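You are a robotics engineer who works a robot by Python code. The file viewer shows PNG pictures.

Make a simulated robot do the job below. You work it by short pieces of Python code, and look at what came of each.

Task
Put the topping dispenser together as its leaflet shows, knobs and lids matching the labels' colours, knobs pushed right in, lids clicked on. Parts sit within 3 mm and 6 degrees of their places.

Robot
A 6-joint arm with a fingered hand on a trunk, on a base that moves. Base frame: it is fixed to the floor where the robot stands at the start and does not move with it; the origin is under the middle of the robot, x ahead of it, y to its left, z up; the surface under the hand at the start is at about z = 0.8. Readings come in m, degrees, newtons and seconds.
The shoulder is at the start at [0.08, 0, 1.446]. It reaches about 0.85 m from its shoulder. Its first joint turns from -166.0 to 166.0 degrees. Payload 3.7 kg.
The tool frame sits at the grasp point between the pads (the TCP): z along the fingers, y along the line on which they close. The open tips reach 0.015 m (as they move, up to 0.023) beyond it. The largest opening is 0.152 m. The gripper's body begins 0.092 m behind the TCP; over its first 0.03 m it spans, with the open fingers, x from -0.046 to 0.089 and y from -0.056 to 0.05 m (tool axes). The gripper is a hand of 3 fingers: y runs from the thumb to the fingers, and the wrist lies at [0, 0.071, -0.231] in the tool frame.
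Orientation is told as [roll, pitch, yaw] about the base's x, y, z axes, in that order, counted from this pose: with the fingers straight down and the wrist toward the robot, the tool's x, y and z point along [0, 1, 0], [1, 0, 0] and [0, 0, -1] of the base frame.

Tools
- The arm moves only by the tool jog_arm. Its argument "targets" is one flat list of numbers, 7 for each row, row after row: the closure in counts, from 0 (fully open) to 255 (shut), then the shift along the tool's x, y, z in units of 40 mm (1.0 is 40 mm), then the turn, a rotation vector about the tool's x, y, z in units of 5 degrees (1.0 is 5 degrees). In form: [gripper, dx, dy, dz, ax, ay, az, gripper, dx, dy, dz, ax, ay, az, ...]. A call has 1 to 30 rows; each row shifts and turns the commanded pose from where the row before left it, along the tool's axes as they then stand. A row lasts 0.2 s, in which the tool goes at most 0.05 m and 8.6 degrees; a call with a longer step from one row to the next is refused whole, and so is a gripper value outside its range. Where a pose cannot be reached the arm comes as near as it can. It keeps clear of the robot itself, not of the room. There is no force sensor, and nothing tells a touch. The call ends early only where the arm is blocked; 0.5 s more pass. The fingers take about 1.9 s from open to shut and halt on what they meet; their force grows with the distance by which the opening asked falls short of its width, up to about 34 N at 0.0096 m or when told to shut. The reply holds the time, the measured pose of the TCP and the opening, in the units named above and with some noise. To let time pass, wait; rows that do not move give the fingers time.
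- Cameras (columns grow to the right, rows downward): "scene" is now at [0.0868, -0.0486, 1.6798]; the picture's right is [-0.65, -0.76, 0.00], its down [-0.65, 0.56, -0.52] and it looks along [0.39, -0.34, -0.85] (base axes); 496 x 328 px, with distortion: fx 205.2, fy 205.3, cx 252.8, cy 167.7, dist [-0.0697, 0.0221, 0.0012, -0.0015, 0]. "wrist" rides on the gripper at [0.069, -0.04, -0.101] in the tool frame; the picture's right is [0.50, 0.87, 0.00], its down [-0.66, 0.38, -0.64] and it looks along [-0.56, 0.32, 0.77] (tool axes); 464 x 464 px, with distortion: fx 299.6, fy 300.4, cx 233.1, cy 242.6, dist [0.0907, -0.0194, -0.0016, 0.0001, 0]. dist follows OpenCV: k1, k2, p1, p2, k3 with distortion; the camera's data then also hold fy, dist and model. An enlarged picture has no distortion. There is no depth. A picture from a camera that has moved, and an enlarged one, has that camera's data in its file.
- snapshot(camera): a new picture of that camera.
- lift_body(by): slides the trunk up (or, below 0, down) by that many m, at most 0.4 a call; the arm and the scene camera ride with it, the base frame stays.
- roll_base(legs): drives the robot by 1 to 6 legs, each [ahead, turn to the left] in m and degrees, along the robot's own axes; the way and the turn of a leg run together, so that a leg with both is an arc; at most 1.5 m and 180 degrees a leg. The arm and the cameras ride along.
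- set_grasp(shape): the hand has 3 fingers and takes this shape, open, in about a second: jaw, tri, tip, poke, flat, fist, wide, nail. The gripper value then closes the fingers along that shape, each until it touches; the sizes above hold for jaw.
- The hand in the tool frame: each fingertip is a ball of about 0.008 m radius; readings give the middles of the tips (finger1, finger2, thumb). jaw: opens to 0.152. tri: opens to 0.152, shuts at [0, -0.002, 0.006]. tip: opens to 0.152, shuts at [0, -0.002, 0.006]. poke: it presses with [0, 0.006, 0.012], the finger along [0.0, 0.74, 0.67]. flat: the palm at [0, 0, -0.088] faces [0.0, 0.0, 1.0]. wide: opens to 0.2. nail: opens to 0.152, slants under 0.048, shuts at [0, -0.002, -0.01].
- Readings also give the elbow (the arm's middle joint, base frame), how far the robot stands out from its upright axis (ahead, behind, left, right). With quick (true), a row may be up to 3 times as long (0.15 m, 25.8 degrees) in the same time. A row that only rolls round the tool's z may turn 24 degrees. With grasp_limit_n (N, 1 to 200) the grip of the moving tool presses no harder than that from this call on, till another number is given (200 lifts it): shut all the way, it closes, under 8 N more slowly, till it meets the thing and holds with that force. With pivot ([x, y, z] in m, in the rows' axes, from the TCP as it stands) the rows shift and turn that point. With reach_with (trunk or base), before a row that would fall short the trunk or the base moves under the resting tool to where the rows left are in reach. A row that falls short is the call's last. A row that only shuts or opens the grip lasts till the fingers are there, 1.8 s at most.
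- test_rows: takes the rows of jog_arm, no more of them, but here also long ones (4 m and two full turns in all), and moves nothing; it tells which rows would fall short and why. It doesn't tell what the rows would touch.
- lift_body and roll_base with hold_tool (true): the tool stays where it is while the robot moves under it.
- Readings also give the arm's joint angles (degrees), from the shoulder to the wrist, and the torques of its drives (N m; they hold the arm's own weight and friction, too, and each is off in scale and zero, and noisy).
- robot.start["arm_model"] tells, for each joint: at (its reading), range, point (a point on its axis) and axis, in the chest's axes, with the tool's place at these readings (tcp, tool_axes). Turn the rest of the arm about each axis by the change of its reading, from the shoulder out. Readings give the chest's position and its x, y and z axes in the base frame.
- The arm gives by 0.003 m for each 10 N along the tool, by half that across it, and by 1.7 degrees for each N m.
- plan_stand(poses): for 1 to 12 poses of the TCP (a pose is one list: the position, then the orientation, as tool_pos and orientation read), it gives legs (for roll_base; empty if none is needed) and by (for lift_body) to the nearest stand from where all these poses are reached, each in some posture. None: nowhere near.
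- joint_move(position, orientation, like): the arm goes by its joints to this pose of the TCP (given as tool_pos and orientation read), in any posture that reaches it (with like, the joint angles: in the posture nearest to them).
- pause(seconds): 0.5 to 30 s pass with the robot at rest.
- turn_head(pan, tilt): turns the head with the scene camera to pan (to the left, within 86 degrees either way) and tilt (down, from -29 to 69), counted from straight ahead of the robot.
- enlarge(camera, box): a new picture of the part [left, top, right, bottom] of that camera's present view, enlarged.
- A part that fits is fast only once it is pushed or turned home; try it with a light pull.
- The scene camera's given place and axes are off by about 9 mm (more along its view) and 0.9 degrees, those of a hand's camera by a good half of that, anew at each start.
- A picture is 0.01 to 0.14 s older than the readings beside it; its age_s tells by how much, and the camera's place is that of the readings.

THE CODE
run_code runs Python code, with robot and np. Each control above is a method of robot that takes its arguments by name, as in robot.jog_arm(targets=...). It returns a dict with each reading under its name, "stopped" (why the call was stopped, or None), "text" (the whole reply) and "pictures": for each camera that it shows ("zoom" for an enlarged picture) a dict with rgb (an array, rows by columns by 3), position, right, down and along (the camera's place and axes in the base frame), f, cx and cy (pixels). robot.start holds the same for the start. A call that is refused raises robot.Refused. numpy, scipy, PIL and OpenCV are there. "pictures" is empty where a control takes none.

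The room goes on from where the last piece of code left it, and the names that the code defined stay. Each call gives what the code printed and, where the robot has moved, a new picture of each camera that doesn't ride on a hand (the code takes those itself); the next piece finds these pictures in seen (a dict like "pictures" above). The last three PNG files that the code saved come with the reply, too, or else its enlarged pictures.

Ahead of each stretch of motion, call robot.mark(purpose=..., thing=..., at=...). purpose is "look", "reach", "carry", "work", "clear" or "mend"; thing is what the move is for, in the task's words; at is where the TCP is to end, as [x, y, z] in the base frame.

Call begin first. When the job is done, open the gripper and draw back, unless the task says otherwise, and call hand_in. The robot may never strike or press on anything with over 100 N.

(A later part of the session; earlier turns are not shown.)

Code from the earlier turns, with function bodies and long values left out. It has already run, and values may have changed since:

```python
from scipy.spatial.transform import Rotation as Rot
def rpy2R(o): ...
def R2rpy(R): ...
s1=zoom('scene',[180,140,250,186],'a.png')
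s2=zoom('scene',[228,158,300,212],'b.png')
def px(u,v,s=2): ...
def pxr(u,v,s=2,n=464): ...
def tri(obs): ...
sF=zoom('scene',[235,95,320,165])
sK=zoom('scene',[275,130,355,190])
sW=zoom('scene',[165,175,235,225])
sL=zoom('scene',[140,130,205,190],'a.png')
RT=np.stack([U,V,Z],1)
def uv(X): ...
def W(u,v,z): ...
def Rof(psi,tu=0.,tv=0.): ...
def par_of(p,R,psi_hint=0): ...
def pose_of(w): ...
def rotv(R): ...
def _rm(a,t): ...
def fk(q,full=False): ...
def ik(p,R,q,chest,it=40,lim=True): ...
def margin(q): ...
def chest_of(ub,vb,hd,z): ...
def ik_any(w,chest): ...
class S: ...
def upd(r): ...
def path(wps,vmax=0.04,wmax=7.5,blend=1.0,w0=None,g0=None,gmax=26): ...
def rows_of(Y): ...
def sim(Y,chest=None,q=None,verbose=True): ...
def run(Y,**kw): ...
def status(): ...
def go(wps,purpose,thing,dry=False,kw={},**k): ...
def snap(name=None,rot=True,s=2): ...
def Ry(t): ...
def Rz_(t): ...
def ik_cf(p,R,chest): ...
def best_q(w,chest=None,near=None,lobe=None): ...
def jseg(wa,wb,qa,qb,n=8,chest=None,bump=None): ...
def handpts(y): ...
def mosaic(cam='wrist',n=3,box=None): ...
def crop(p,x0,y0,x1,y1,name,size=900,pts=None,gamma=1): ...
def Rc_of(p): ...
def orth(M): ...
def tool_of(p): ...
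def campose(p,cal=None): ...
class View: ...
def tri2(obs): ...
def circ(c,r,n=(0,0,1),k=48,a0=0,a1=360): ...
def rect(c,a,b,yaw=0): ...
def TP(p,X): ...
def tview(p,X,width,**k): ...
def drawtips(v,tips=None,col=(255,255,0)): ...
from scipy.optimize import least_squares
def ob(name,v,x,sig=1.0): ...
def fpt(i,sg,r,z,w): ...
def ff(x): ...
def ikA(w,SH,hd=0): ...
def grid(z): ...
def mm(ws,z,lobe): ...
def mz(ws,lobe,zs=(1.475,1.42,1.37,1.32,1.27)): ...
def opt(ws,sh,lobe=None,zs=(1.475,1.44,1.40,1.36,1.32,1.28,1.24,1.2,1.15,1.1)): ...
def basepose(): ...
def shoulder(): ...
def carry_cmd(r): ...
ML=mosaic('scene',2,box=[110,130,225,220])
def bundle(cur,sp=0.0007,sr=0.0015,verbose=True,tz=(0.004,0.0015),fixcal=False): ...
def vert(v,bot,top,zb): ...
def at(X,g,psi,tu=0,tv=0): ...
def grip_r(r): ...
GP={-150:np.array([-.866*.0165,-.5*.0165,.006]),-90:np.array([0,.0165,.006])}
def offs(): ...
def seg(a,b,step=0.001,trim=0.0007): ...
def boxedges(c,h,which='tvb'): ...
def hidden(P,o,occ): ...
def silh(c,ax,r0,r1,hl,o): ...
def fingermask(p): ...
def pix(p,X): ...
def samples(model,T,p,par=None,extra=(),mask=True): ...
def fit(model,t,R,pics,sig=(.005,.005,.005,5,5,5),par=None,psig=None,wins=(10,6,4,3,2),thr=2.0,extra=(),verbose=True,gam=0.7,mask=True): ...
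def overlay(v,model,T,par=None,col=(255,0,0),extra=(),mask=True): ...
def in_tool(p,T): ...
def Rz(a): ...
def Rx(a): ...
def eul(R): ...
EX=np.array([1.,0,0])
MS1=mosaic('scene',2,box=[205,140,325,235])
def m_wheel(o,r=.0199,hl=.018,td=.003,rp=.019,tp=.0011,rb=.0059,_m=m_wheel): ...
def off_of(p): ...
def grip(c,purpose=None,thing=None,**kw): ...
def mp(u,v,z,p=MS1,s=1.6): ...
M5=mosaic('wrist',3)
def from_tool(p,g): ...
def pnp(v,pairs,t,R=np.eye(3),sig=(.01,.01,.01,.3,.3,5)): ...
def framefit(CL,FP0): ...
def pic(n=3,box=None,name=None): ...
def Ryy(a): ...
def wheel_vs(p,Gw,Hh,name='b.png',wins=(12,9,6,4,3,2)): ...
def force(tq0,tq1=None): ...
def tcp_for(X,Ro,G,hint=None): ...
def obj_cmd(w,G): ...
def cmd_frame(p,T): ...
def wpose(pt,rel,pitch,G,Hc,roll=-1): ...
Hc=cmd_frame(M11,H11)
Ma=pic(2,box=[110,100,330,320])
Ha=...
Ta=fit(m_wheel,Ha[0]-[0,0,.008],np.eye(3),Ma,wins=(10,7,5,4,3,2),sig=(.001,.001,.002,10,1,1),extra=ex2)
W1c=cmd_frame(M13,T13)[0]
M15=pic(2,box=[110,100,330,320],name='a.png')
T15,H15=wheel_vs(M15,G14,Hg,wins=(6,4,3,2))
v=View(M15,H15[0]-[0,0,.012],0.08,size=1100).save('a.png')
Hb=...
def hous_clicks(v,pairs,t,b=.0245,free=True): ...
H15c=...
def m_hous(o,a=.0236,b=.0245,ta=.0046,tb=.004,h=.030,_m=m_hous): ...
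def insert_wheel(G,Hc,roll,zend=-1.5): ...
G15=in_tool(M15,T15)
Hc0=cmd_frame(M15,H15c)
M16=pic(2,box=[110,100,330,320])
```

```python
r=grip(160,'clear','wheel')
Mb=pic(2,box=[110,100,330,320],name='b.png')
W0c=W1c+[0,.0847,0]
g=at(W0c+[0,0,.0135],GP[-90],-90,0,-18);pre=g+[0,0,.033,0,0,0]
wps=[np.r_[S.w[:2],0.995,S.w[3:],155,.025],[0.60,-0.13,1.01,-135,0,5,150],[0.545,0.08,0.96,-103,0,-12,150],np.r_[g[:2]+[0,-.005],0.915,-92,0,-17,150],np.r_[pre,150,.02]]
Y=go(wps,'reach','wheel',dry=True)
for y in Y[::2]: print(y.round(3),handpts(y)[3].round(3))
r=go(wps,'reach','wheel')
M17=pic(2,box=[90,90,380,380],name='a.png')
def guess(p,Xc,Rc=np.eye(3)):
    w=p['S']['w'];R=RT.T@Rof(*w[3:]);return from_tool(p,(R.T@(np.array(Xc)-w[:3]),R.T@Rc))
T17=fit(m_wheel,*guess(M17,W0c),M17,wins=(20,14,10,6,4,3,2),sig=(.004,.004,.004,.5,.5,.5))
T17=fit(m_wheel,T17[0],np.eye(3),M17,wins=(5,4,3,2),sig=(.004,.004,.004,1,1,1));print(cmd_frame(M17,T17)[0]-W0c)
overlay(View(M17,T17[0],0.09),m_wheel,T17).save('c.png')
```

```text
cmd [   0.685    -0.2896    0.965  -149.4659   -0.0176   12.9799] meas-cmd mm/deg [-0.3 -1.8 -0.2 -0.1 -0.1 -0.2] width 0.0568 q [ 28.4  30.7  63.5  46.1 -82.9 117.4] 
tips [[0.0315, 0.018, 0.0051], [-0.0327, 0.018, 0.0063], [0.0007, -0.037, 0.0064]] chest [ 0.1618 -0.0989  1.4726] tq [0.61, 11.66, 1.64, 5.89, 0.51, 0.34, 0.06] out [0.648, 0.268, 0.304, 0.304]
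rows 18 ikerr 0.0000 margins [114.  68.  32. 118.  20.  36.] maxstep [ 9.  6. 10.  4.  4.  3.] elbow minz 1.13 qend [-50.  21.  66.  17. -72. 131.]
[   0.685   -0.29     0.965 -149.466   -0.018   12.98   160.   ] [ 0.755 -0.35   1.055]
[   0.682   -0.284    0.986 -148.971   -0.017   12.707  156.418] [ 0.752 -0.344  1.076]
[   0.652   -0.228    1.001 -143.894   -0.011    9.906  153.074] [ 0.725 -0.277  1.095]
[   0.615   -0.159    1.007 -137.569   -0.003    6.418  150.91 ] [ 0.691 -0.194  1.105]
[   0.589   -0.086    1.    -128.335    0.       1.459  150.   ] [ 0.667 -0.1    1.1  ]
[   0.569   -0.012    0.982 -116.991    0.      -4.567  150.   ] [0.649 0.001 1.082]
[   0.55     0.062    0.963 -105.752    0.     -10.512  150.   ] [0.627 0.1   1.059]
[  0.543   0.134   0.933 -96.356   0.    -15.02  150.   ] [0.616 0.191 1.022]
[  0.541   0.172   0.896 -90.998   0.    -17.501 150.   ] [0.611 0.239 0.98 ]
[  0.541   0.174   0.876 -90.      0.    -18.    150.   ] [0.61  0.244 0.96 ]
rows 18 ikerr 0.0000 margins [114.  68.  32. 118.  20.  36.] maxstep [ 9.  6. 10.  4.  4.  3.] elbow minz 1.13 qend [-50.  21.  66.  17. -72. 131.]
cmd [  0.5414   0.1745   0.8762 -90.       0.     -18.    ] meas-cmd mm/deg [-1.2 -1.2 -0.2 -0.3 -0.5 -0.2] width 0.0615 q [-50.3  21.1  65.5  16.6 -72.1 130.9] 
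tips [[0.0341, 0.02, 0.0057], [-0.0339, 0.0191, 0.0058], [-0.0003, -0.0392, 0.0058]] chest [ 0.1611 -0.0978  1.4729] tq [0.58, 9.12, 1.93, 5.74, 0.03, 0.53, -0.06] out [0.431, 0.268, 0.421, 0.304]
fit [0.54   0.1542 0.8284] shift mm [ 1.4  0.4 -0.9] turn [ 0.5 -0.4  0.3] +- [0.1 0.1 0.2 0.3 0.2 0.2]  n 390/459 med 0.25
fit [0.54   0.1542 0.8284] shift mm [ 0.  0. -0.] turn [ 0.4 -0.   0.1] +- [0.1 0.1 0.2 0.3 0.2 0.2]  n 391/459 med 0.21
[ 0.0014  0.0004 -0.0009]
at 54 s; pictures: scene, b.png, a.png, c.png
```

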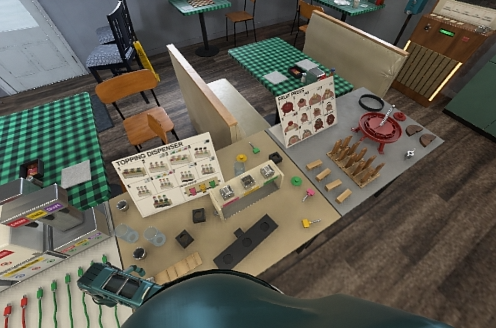

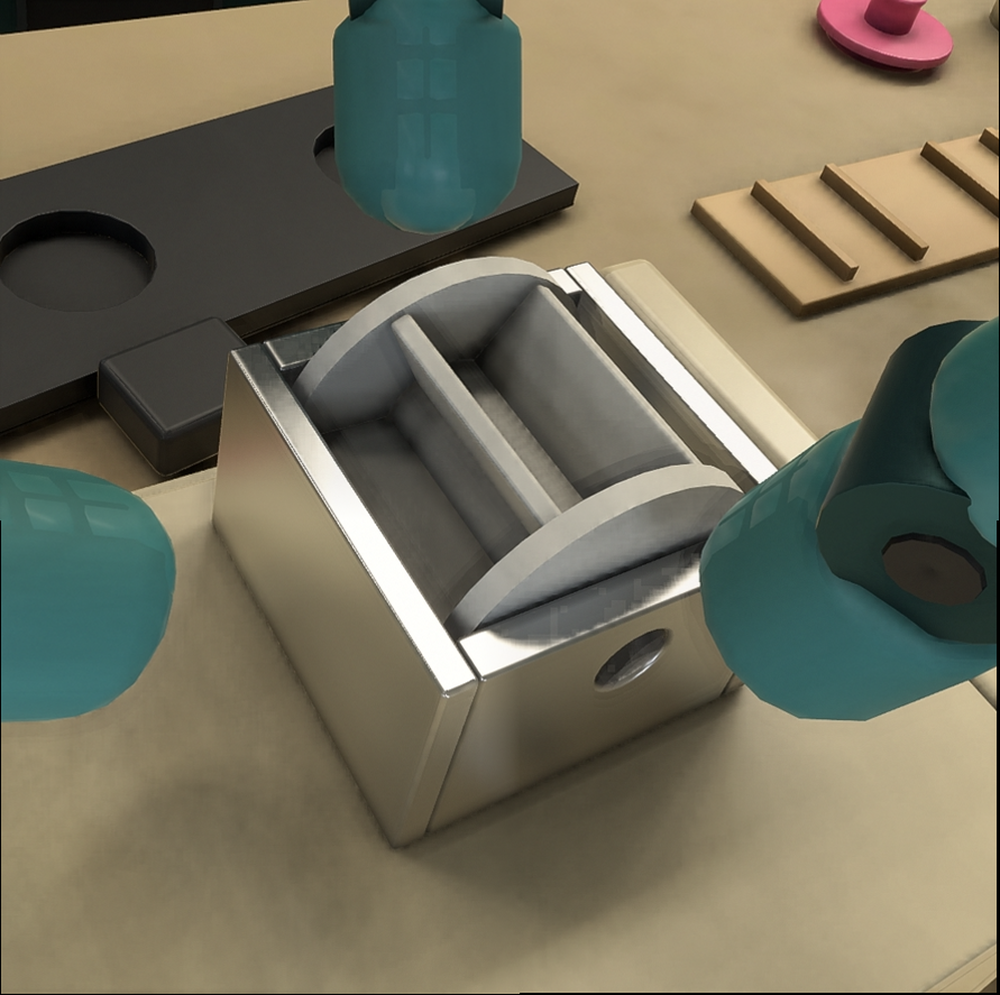

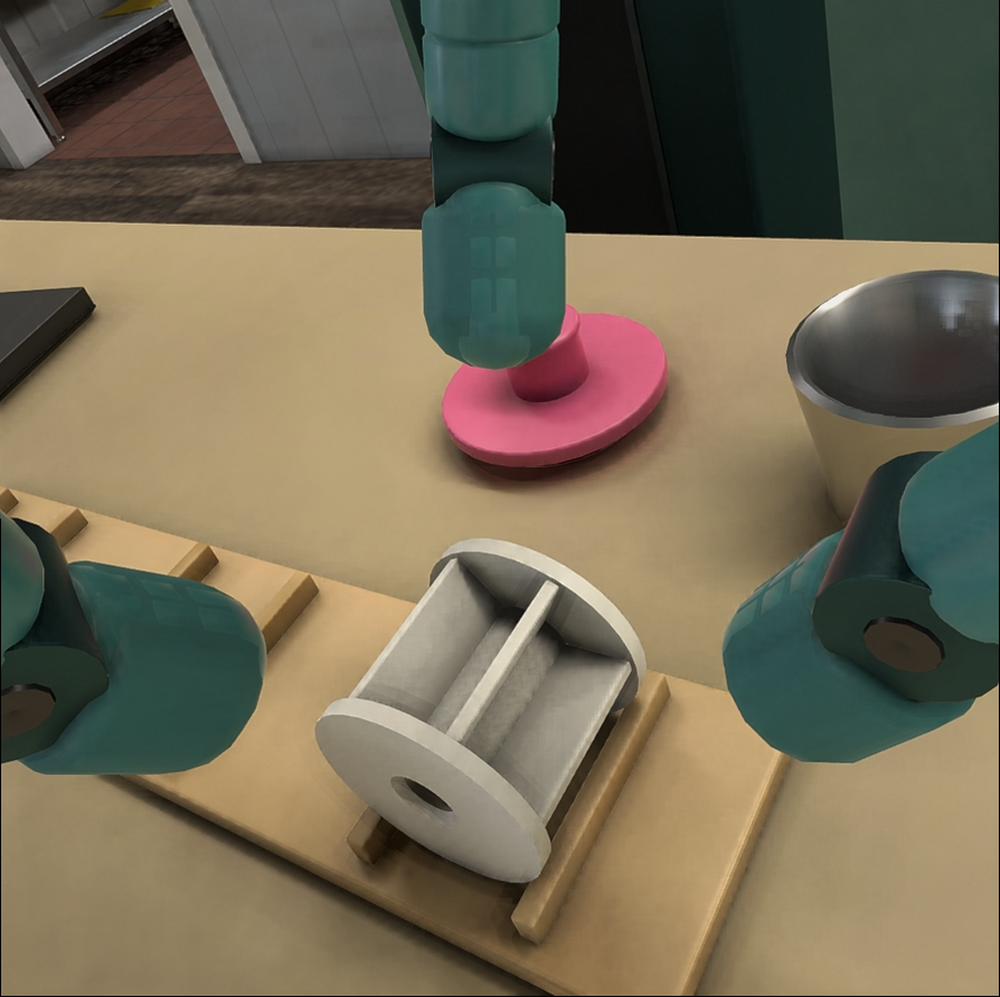

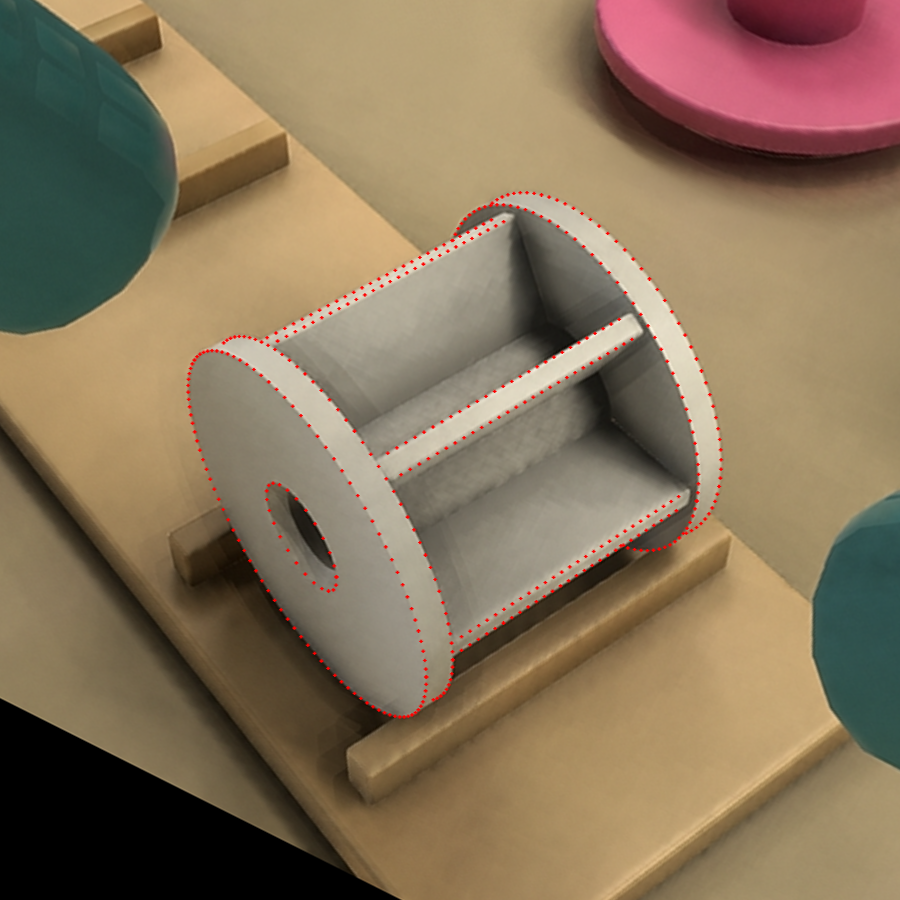

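```python
W0c=cmd_frame(M17,T17)[0]
g=at(W0c+[0,0,.0135],GP[-90],-90,0,-18)
r=go([np.r_[g+[0,0,.015,0,0,0],153,0.018],np.r_[g,156,0.012]],'reach','wheel',blend=0.5)
r=grip(196,grasp_limit_n=10)
M18=pic(2,box=[110,100,330,320])
T18=fit(m_wheel,*guess(M18,W0c),M18,wins=(16,12,8,6,4,3,2),sig=(.003,.003,.003,.3,2,2))
T18=fit(m_wheel,T18[0],Rx(0),M18,wins=(5,4,3,2),sig=(.003,.003,.003,2,2,2));G18=in_tool(M18,T18);print(G18[0],eul(T18[1]))
drawtips(overlay(View(M18,T18[0],0.09),m_wheel,T18)).save('c.png')
Hc1=((Hc[0]+Hc0[0])/2,np.eye(3))
pl=wpose([-18,0,-20],[-17,0,9],-4.5,G18,Hc1,roll=0);print(pl)
wps=[np.r_[S.w+[0,0,.03,0,0,0],196,.02],[0.56,0.08,0.96,-98,3,-16,196],[0.63,-0.16,1.02,-104,12,-18,196],np.r_[pl+[0,.035,.018,-3,3,0],196],np.r_[pl,196,.015]]
Y=go(wps,'carry','wheel',dry=True);print(Y[:,:3].round(3)[8:])
t=robot.test_rows(targets=[float(x) for x in rows_of(Y).ravel()])['text'];print(t)
if 'every row' in t:
    r=go(wps,'carry','wheel')
    M19=pic(2,box=[110,100,330,320])
    Hg=guess(M19,Hc1[0])[0];Hg[2]=.951
    T19,H19=wheel_vs(M19,G18,Hg,wins=(6,4,3,2))
    v=View(M19,H19[0]-[0,0,.012],0.08,size=1100).save('a.png')
```

```text
rows 4 ikerr 0.0000 margins [114.  87.  52. 146.  45.  42.] maxstep [0. 1. 4. 0. 3. 1.] elbow minz 1.17 qend [-50.  23.  54.  18. -63. 127.]
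cmd [  0.5428   0.1749   0.8423 -90.       0.     -18.    ] meas-cmd mm/deg [-1.1 -3.7 -1.1 -0.3 -0.5 -0.2] width 0.0602 q [-49.9  23.8  53.2  17.8 -63.  127.5] 
tips [[0.0343, 0.0193, 0.0065], [-0.0329, 0.0191, 0.0064], [0.0002, -0.0374, 0.0057]] chest [ 0.161  -0.0979  1.4729] tq [0.28, 9.69, 1.32, 5.92, 0.08, 0.54, -0.02] out [0.434, 0.268, 0.421, 0.304]
cmd [  0.5428   0.1749   0.8423 -90.       0.     -18.    ] meas-cmd mm/deg [-0.6 -3.6 -0.8 -0.3 -0.4 -0.2] width 0.0357 q [-49.9  23.7  53.5  17.8 -63.2 127.5] 
tips [[0.0244, 0.0153, 0.0076], [-0.024, 0.0136, 0.0071], [-0.0003, -0.0243, 0.0061]] chest [ 0.1609 -0.0983  1.4729] tq [-0.1, 9.95, 2.11, 5.62, 0.1, 0.44, 0.08] out [0.434, 0.268, 0.42, 0.304]
fit [0.5404 0.1539 0.8284] shift mm [-0.   1.7  1.3] turn [0.4 0.1 0.3] +- [0.1 0.1 0.1 0.2 0.1 0.2]  n 238/407 med 0.63
fit [0.5404 0.1541 0.8283] shift mm [ 0.   0.2 -0.1] turn [ 2.2  0.3 -0.4] +- [0.1 0.1 0.1 0.2 0.1 0.1]  n 346/407 med 0.20
[-0.      0.011   0.0171] [ 2.2304  0.2625 -0.3597]
[  0.6822  -0.362    0.9929 -90.824    4.1969 -20.4867]
rows 21 ikerr 0.0000 margins [114.  72.  33. 138.   5.  41.] maxstep [ 6.  5. 11.  2.  6.  6.] elbow minz 1.14 qend [  23.   35.   67.   20. -107.   65.]
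[[ 0.581  0.008  0.978]
 [ 0.592 -0.028  0.987]
 [ 0.602 -0.064  0.996]
 [ 0.612 -0.1    1.005]
 [ 0.623 -0.136  1.014]
 [ 0.634 -0.172  1.018]
 [ 0.645 -0.209  1.017]
 [ 0.657 -0.245  1.015]
 [ 0.668 -0.282  1.013]
 [ 0.678 -0.315  1.011]
 [ 0.682 -0.336  1.006]
 [ 0.682 -0.35   0.999]
 [ 0.682 -0.359  0.995]
 [ 0.682 -0.362  0.993]]
every row is in reach
fingertips at the last pose, as now bent (base frame): [[0.562, -0.573, 0.995], [0.516, -0.557, 0.991], [0.551, -0.53, 0.98]]
rows 21 ikerr 0.0000 margins [114.  72.  33. 138.   5.  41.] maxstep [ 6.  5. 11.  2.  6.  6.] elbow minz 1.14 qend [  23.   35.   67.   20. -107.   65.]
cmd [  0.6822  -0.362    0.9929 -90.824    4.1969 -20.4867] meas-cmd mm/deg [ 0.5 -2.8  1.2 -0.3 -0.4 -0.2] width 0.0348 q [  22.9   35.1   66.8   19.6 -107.    65.1] 
tips [[0.0235, 0.0129, 0.0062], [-0.024, 0.0136, 0.0071], [0.0, -0.0261, 0.0063]] chest [ 0.1611 -0.0981  1.4729] tq [0.55, 12.11, 1.83, 6.19, 0.06, 0.31, -0.02] out [0.627, 0.268, 0.304, 0.304]
fit [ 0.6828 -0.3825  0.9822] shift mm [-0.2  0.8 -0.2] turn [ 3.4 -0.4  0.3] +- [0.1 0.1 0.2 0.4 0.2 0.4]  n 192/391 med 0.51
in hand [-0.0003  0.0101  0.017 ] rpy [ 3.0685 -4.7914 -0.1373]
fit [ 0.6835 -0.3835  0.9508] shift mm [-0.  -0.1 -0.2] turn [ 0.  -0.   0.4] +- [0.2 0.2 0.4 0.2 0.2 0.2]  n 131/251 med 0.42
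housing-wheel [  0.7309  -1.0373 -31.443 ]
disc bottom -1 [-16.9972   2.1468  10.038 ]
disc bottom 1 [18.8769  2.0609 13.045 ]
at 62 s; pictures: scene, c.png, b.png, a.png
```

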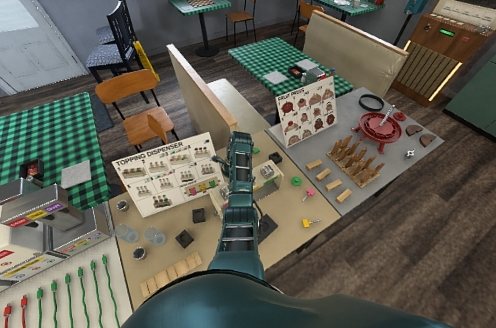

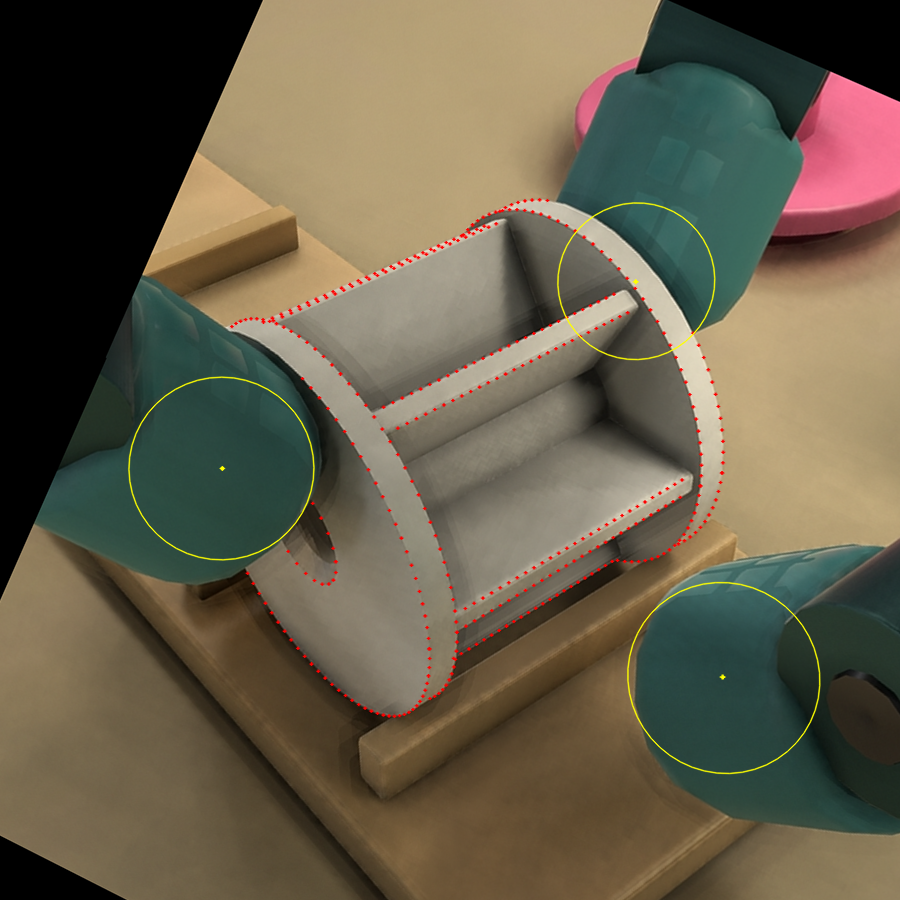

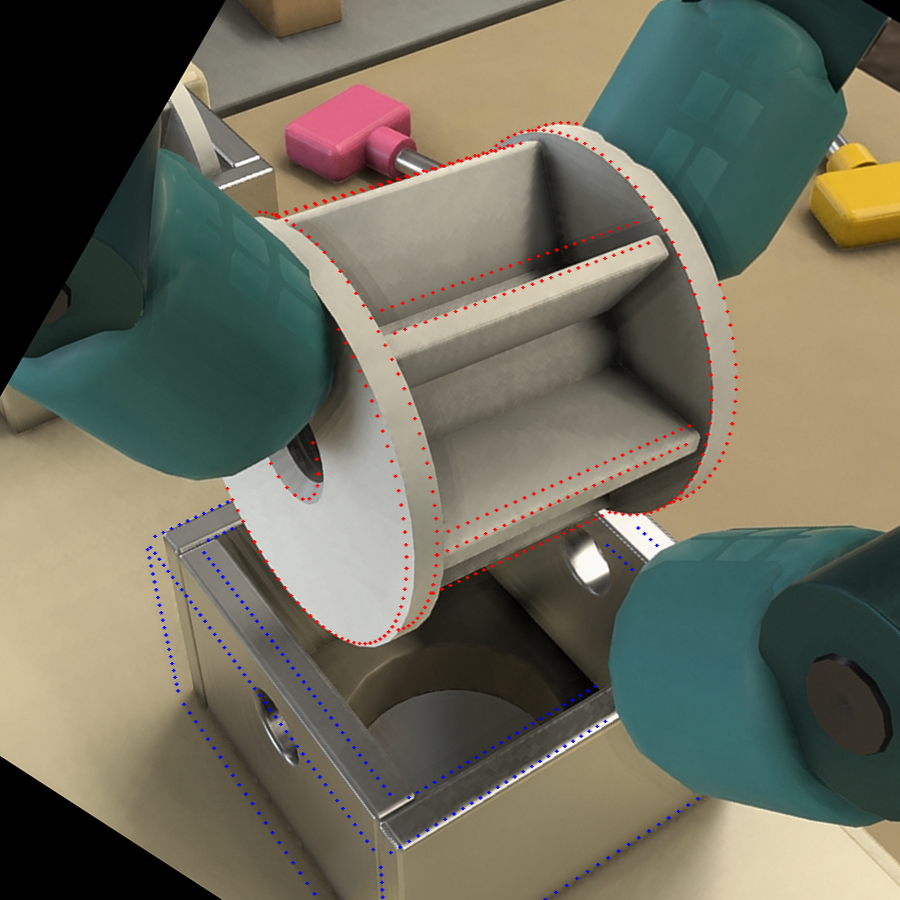

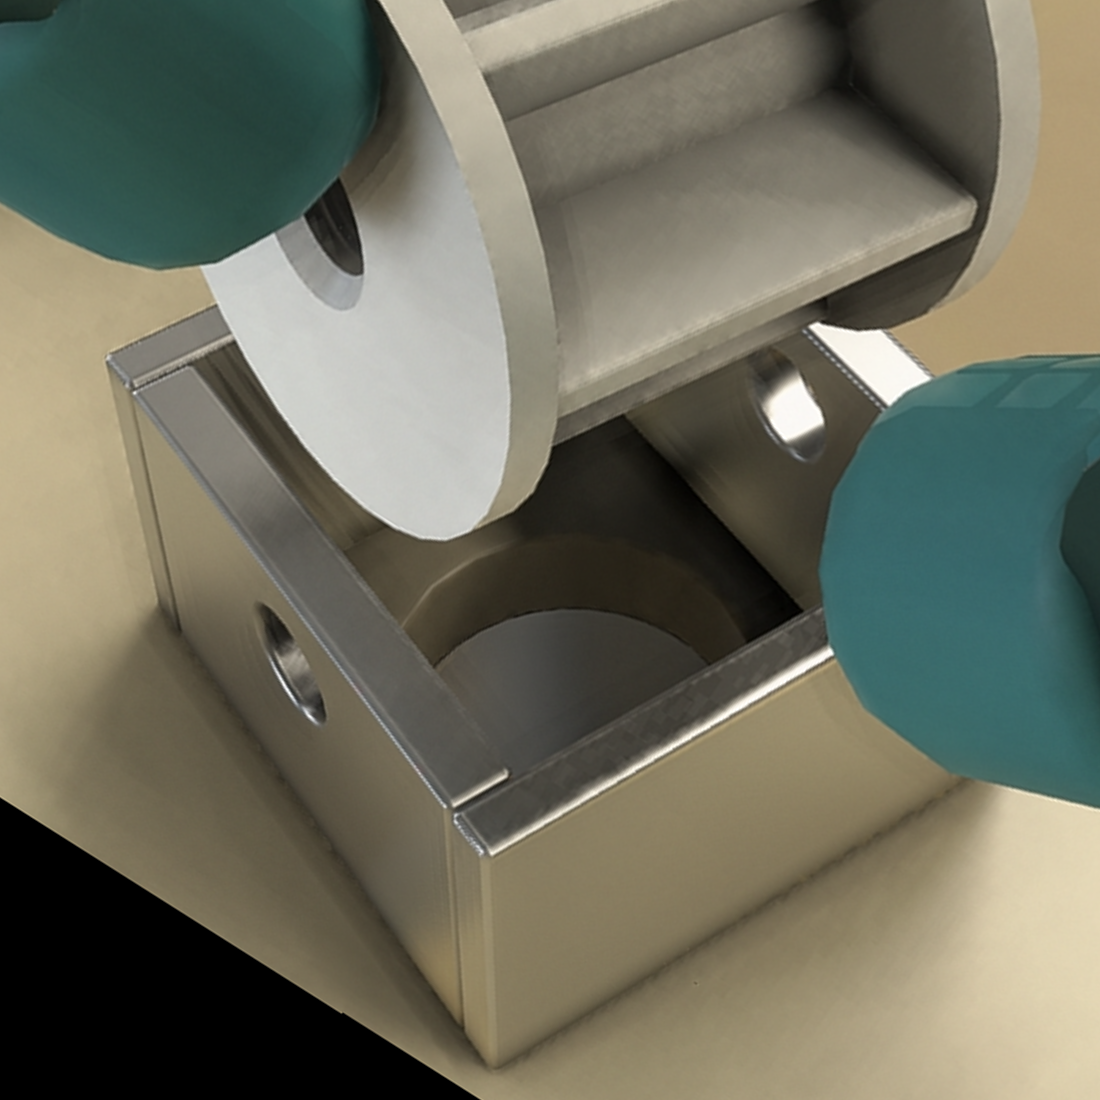

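```python
T19=fit(m_wheel,T19[0]+[-.0005,0,0],Ryy(-4.5)@Rx(-1),M19,wins=(10,8,6,4,3,2),sig=(.003,.003,.003,1,2,2));G19=in_tool(M19,T19);print(G19[0],eul(T19[1]))
H19c=hous_clicks(v,[('a,b,0',(489,857)),('a,b,-h',(494,1069)),('a,-b,0',(106,355)),('a,-b,-h',(159,607)),('a-ta,b-tb,0',(511,777)),('a-ta,tb-b,0',(189,364)),('a,0,-zh',(291,663)),('ta-a,0,-zh',(787,404))],H19[0])
print((H19c[0]-T19[0])*1e3)
overlay(overlay(View(M19,T19[0]-[0,0,.01],0.09),m_wheel,T19),m_hous,H19c,col=(0,0,255),extra=[('cyl',T19[0],T19[1][:,0],.0205,.0185)]).save('b.png')
```

```text
fit [ 0.6826 -0.3825  0.9818] shift mm [ 0.4 -0.  -0.4] turn [-0.9 -0.2  0.9] +- [0.1 0.1 0.1 0.2 0.1 0.1]  n 333/397 med 0.18
[-0.0005  0.01    0.0174] [-1.9035 -4.6931  0.998 ]
[ 681.6581 -382.955   951.1025    4.1634   23.4287    4.417     3.8951   29.5669    8.8929] [-3. -0.  1.  2.  1.  1.  2. -3.  0. -1. -1.  0.  2.  1. -1. -2.]
[ -0.9827  -0.4441 -30.6982]
at 62 s; pictures: b.png
```

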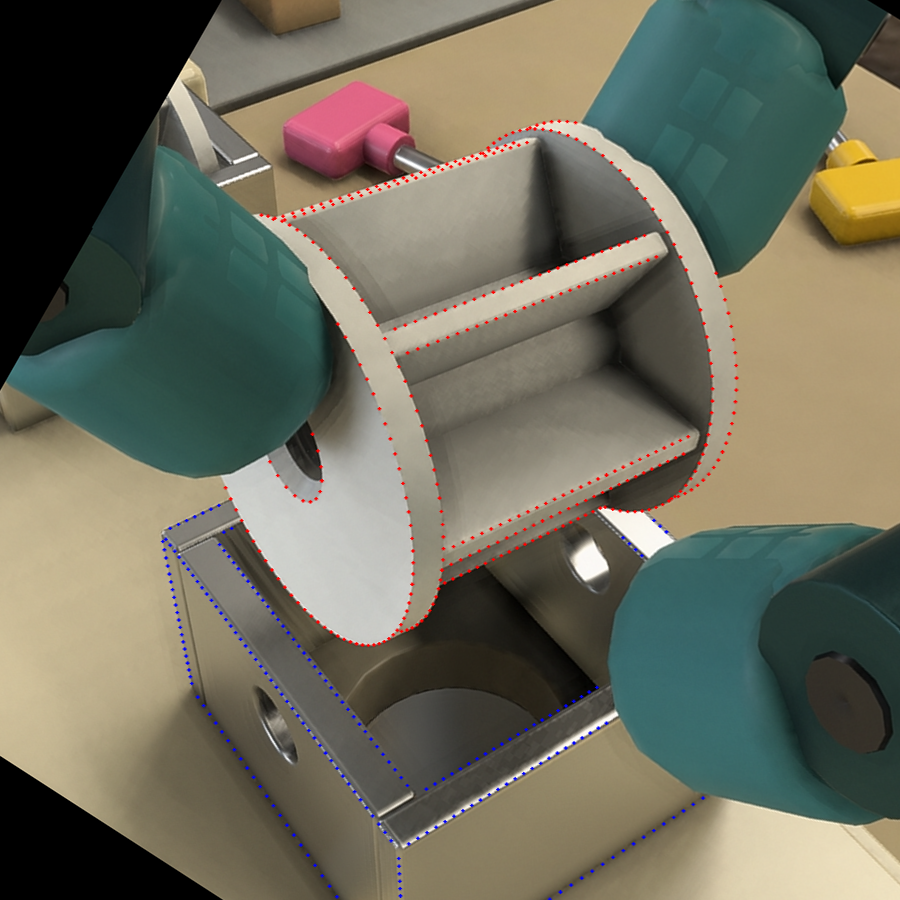

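```python
Hc1=cmd_frame(M19,H19c);print(Hc1[0],eul(Hc1[1]))
ok=insert_wheel(G19,Hc1,-2,zend=-0.5)
M20=pic(2,box=[110,100,330,320],name='a.png')
```

```text
[ 0.6818 -0.3777  0.9494] [ 0.3304 -0.1469  0.4724]
rows 6 ikerr 0.0000 margins [141.  88.  59. 144.   9. 107.] maxstep [0. 1. 3. 1. 1. 0.] elbow minz 1.21 qend [  22.   36.   61.   18. -104.   65.]
cmd [  0.6799  -0.3616   0.9763 -91.0812   1.3496 -20.6417] meas-cmd mm/deg [ 0.4 -1.9  1.3  0.2  0.1 -0.1] width 0.0352 q [  22.3   36.2   61.3   18.3 -104.6   64.9] 
tips [[0.0233, 0.0136, 0.0068], [-0.0226, 0.0127, 0.0062], [0.0, -0.0261, 0.0063]] chest [ 0.1616 -0.0982  1.4729] tq [1.01, 10.88, 1.68, 5.35, -0.41, -0.56, 0.31] out [0.63, 0.268, 0.304, 0.304]
F [ 3.7 -0.6 -0.7]
rows 4 ikerr 0.0000 margins [142.  85.  51. 146.  11. 107.] maxstep [0. 1. 3. 1. 1. 0.] elbow minz 1.22 qend [  22.   39.   53.   17. -101.   64.]
cmd [  0.6822  -0.3622   0.9616 -90.7053  -0.5587 -20.6565] meas-cmd mm/deg [ 1.2 -1.6  1.4 -0.1 -0.1 -0.3] width 0.0352 q [  21.7   38.7   53.4   16.9 -101.    64.6] 
tips [[0.0233, 0.0136, 0.0068], [-0.0226, 0.0127, 0.0062], [0.0, -0.0261, 0.0063]] chest [ 0.1616 -0.098   1.4729] tq [0.53, 11.37, 1.54, 5.64, -0.29, -0.53, 0.32] out [0.636, 0.268, 0.304, 0.304]
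F [ 3.6 -1.3 -2.2]
at 65 s; pictures: scene, a.png
```

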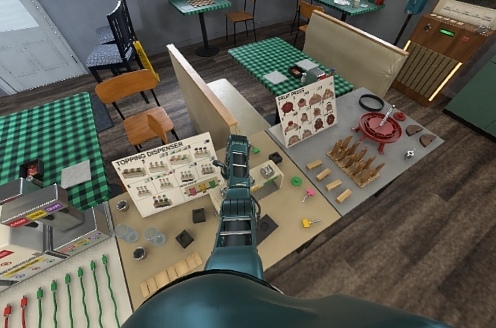

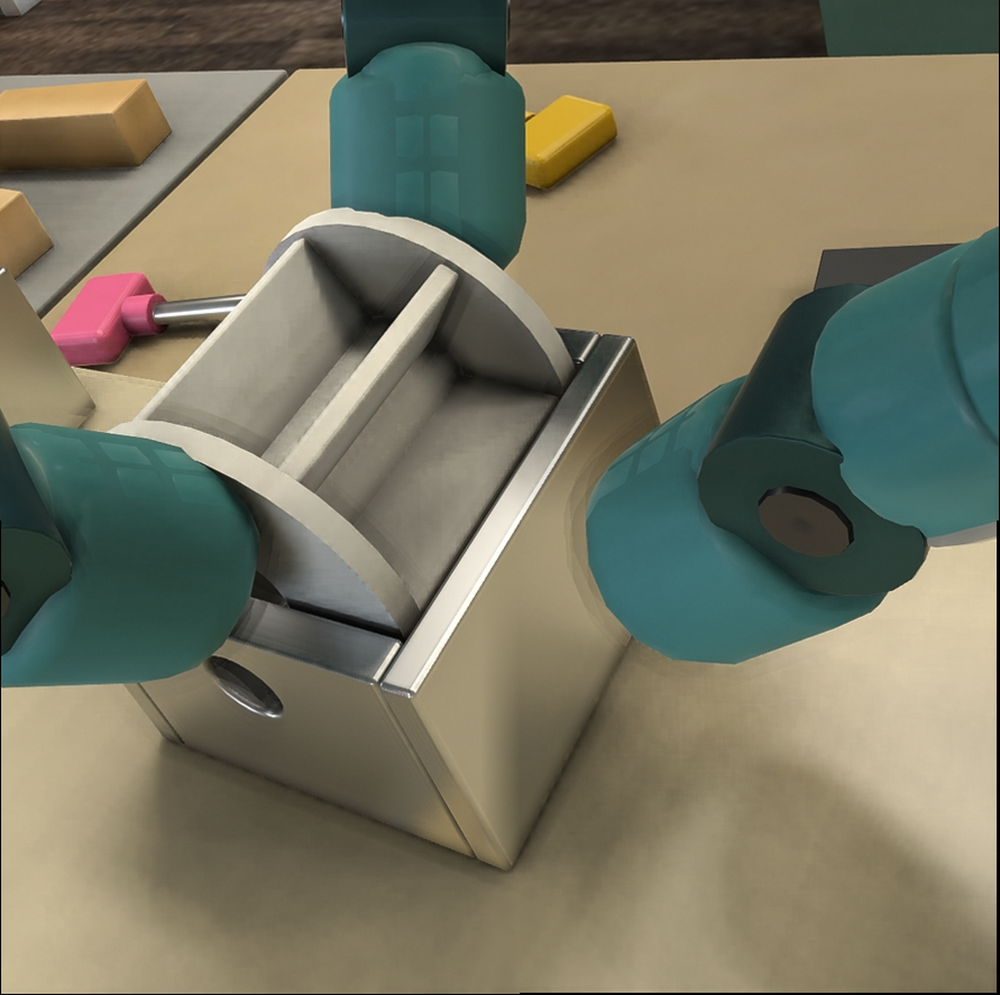

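```python
r=grip(160,'clear','wheel')
M21=pic(3,name='a.png')
vP=View(M5,[0.52,-0.63,0.81],0.11,up=(0,0,1)).save('b.png')
vY=View(M21,[0.41,-0.55,0.81],0.13).save('c.png')
```

```text
cmd [  0.6822  -0.3622   0.9616 -90.7053  -0.5587 -20.6565] meas-cmd mm/deg [-1.  -2.3  0.3 -0.2 -0.3 -0.3] width 0.055 q [  21.7   38.7   53.3   16.9 -100.9   64.7] 
tips [[0.0265, 0.0141, 0.0042], [-0.0262, 0.0154, 0.0033], [0.0007, -0.0371, 0.0062]] chest [ 0.1613 -0.0981  1.4729] tq [0.24, 13.51, 1.74, 5.39, -0.26, 0.03, 0.1] out [0.636, 0.268, 0.304, 0.304]
at 66 s; pictures: scene, a.png, b.png, c.png
```

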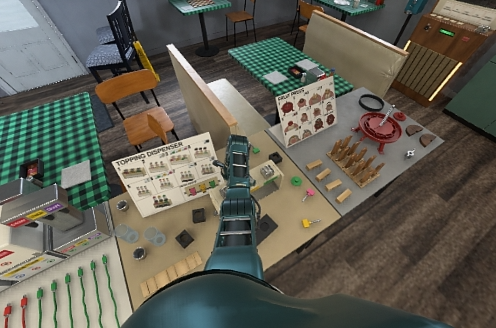

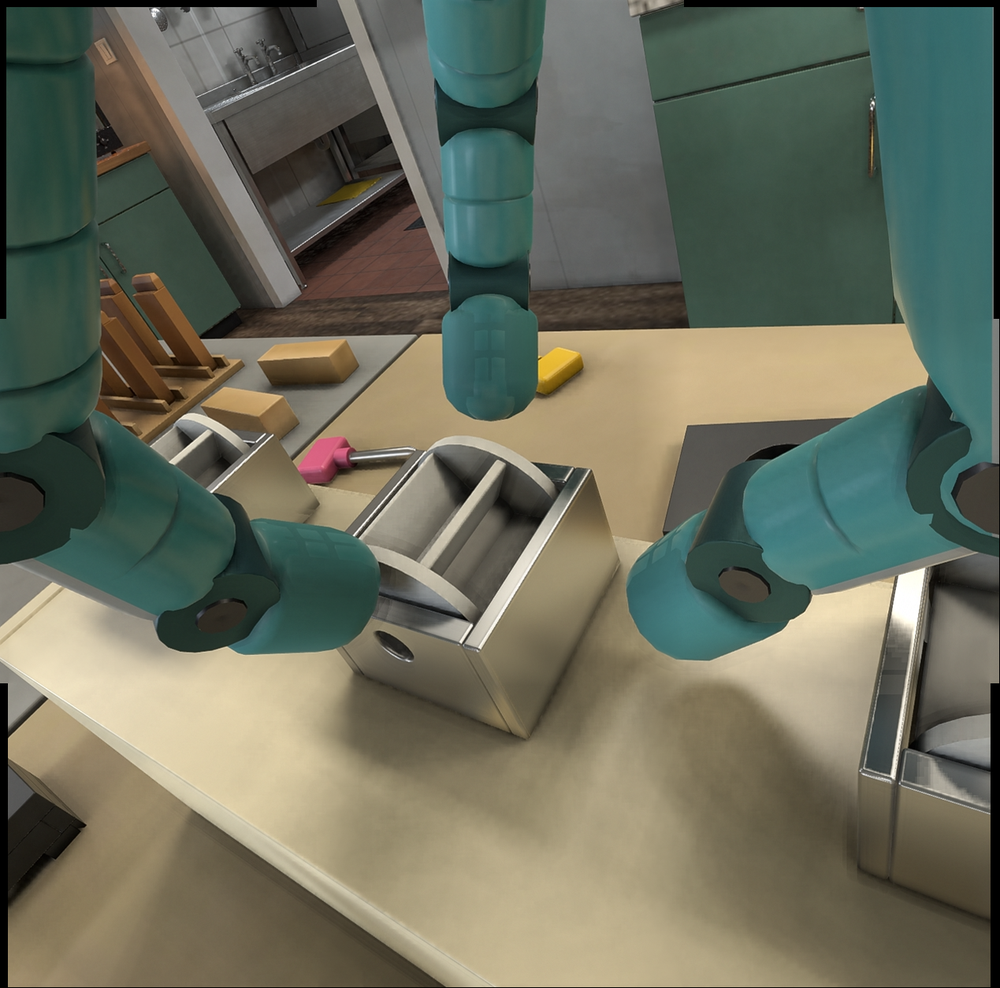

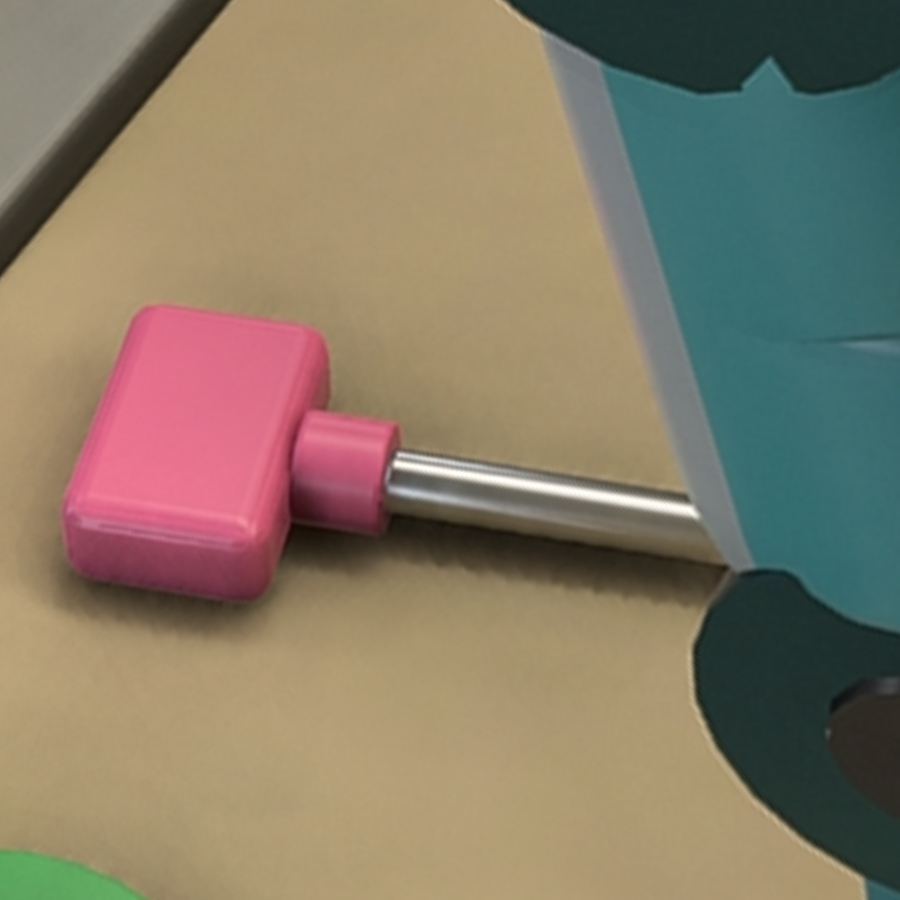

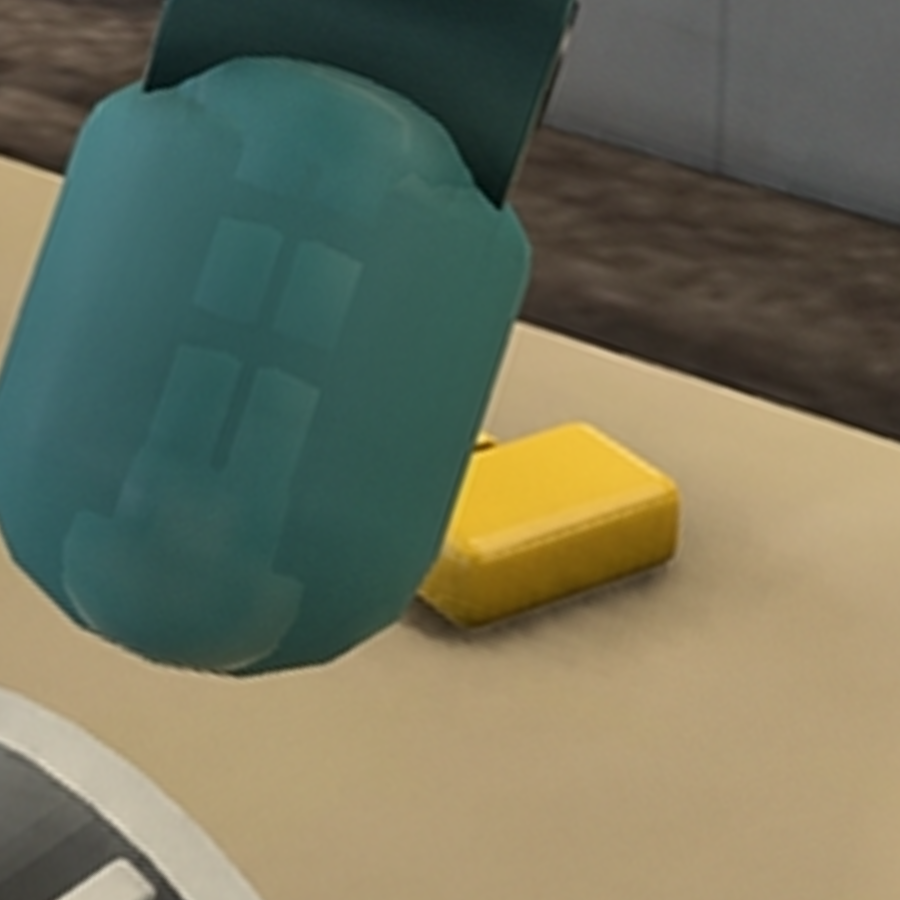

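```python
HO=[np.array([.6817,-.3822+k*.105,.951]) for k in (1,0,-1)]
def bear(p,u,v):
    d=np.array([(u-p['cx'])/p['f'],(v-p['cy'])/p['f'],1.]);return d/np.linalg.norm(d)
CS=[]
cn=[(.0236,.0245),(.0236,-.0245),(-.0236,-.0245),(-.0236,.0245)]
for i,c in enumerate([[(205,365),(291,336),(327,398),(238,430)],[(387,305),(472,277),(510,333),(423,366)],[(559,246),(645,220),(684,272),(601,303)]]):
    for a,b in zip(c,cn): CS.append((sF,px(*a),HO[i]+[*b,0]))
for i,c in enumerate([[(243,523),(342,476),(396,556),(296,607)],[(457,413),(553,369),(605,442),(510,489)],[(656,313),(745,271),(801,338),(712,382)]]):
    for a,b in zip(c,cn): CS.append((MS1,px(*a,1.6),HO[i]+[*b,0]))
for a,vv in zip([(214,440),(456,349),(689,261)],(.1535,.0685,-.0162)): CS.append((sW,px(*a),np.array([.5214,vv,.8285])))
CS.append((sF,px(213,645),np.array([.6332,-.2244,.8058])));CS.append((sF,px(703,467),np.array([.6332,-.54,.8058])))
CS.append((MS1,px(299,823,1.6),np.array([.6332,-.2244,.8058])));CS.append((MS1,px(853,514,1.6),np.array([.6332,-.54,.8058])))
def fs(x):
    o=[]
    for p,c,X in CS:
        Rc=RT.T@orth(Rc_of(p));O=uv(p['position'])+Rc@x[:3]+(0 if p is MS1 else np.r_[x[6:8],0]);Rc=Rc@Rot.from_rotvec(x[3:6]).as_matrix()
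        if p is not MS1: Rc=Rot.from_rotvec(x[8:11]).as_matrix()@Rc
        d=(X-O)@Rc;o.append((d/np.linalg.norm(d)-bear(p,*c))*1000)
    return np.r_[np.ravel(o),x[:3]/.009,x[3:6]/.012,x[6:8]/.002,x[8:11]/.002]
s=least_squares(fs,np.zeros(11),x_scale=.001,loss='soft_l1');SC=s.x;print(SC[:3]*1e3,np.degrees(SC[3:6]),SC[6:],np.linalg.norm(s.fun[:-11].reshape(-1,3),axis=1).round(1))
def scfix(p,start=False):
    Rc=RT.T@orth(Rc_of(p));Rr=Rc@Rot.from_rotvec(SC[3:6]).as_matrix()@Rc.T
    if start: Rr=Rot.from_rotvec(SC[8:11]).as_matrix()@Rr
    p['cam']='scene';p['fix']=np.r_[Rc@SC[:3]+(np.r_[SC[6:8],0] if start else 0),rotv(Rr)];return p
for p in (sF,sK,sL,sW,s1,s2): scfix(p,True)
scfix(MS1);scfix(ML)
zt=.8035
def q2(p,u,v,z,s=2): return mp(u,v,z,p,s)
L={}
L['cornerFR']=q2(sK,935,491,zt);L['edge']=q2(s2,585,647,zt)
L['cupBack']=q2(sL,333,119,zt+.042);L['cupBack2']=q2(ML,220,835,zt+.042,1.6);L['cupMid']=q2(sL,474,541,zt+.042)
L['tubeL']=q2(sL,415,413,zt+.01);L['tubeM']=q2(sL,669,467,zt+.01)
for h in (.1,.11,.12): L['tubeLtop%g'%h]=q2(sL,333,296,zt+h);L['tubeR%g'%h]=q2(sF,384,210,zt+h);L['tubeR_%g'%h]=mp(445,274,zt+h)
L['leafletBL']=q2(sL,527,262,zt);L['leafletBR']=mp(297,447,zt)
L['lidY']=mp(469,207,zt+.01);L['lidG']=mp(1024,437,zt+.01)
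L['knobG']=mp(616,127,zt+.014);L['knobGtip']=mp(549,50,zt+.007)
L['knobP']=mp(1172,543,zt+.014);L['knobPtip']=mp(1081,646,zt+.007)
L['knobY']=mp(1118,862,zt+.014);L['knobYtip']=mp(1275,835,zt+.007)
L['capR']=mp(813,190,zt+.032)
for i,(a,b) in enumerate([(127,438),(757,66),(876,202),(234,598)]): L['tray%d'%i]=q2(s2,a,b,zt+.008)
L['trayH']=q2(s2,432,205,zt+.018)
for k,x in L.items(): print(k,x)
for k in 'GPY': d=L['knob'+k+'tip']-L['knob'+k];print(k,np.degrees(np.arctan2(d[1],d[0])),np.linalg.norm(d[:2]))
for nm,(u_,v_) in dict(TL=(107,368),TR=(1174,51)).items():
    o,Rc=campose(ML);print(nm,[mp(u_,v_,z,ML).round(3) for z in (1.0,1.05,1.1)])
```

```text
[ 8.804   0.9298 -9.6043] [ 0.9627 -0.3735  0.1249] [-0.     -0.001   0.0001 -0.0001 -0.0004] [0.7 0.4 0.3 1.2 0.6 1.5 2.1 1.3 1.2 2.4 3.1 1.7 0.3 2.3 1.5 1.7 0.9 1.6 0.7 1.8 0.2 1.4 0.8 2.  0.6 0.1 0.7 2.5 1.3 0.7 0.8]
cornerFR [ 0.3539 -0.7005  0.8035]
edge [ 0.3533 -0.2267  0.8035]
cupBack [0.9426 0.1717 0.8455]
cupBack2 [0.9382 0.1711 0.8455]
cupMid [0.672  0.1539 0.8455]
tubeL [0.7751 0.173  0.8135]
tubeM [0.6972 0.0691 0.8135]
tubeLtop0.1 [0.7807 0.1746 0.9035]
tubeR0.1 [ 0.8132 -0.4095  0.9035]
tubeR_0.1 [ 0.8084 -0.4066  0.9035]
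tubeLtop0.11 [0.7719 0.172  0.9135]
tubeR0.11 [ 0.8039 -0.4046  0.9135]
tubeR_0.11 [ 0.8016 -0.4035  0.9135]
tubeLtop0.12 [0.7631 0.1694 0.9235]
tubeR0.12 [ 0.7947 -0.3997  0.9235]
tubeR_0.12 [ 0.7947 -0.4003  0.9235]
leafletBL [0.8511 0.1071 0.8035]
leafletBR [ 0.8192 -0.3171  0.8035]
lidY [ 0.9041 -0.4695  0.8135]
lidG [ 0.6201 -0.638   0.8135]
knobG [ 0.9077 -0.5693  0.8175]
knobGtip [ 0.9854 -0.5707  0.8105]
knobP [ 0.5309 -0.6591  0.8175]
knobPtip [ 0.5128 -0.5877  0.8105]
knobY [ 0.4185 -0.5294  0.8175]
knobYtip [ 0.392  -0.6017  0.8105]
capR [ 0.7985 -0.6287  0.8355]
tray0 [ 0.4986 -0.0982  0.8115]
tray1 [ 0.5541 -0.4065  0.8115]
tray2 [ 0.475  -0.4195  0.8115]
tray3 [ 0.4207 -0.1122  0.8115]
trayH [ 0.5417 -0.2482  0.8215]
G -1.0975193498539804 0.0776595856854154
P 104.25504936376994 0.07365136476534542
Y -110.13437701467757 0.07699096709837247
TL [array([1.069, 0.114, 1.   ]), array([1.012, 0.095, 1.05 ]), array([0.955, 0.077, 1.1  ])]
TR [array([ 1.004, -0.349,  1.   ]), array([ 0.952, -0.335,  1.05 ]), array([ 0.899, -0.321,  1.1  ])]
at 66 s; pictures: none, as the robot has not moved
```

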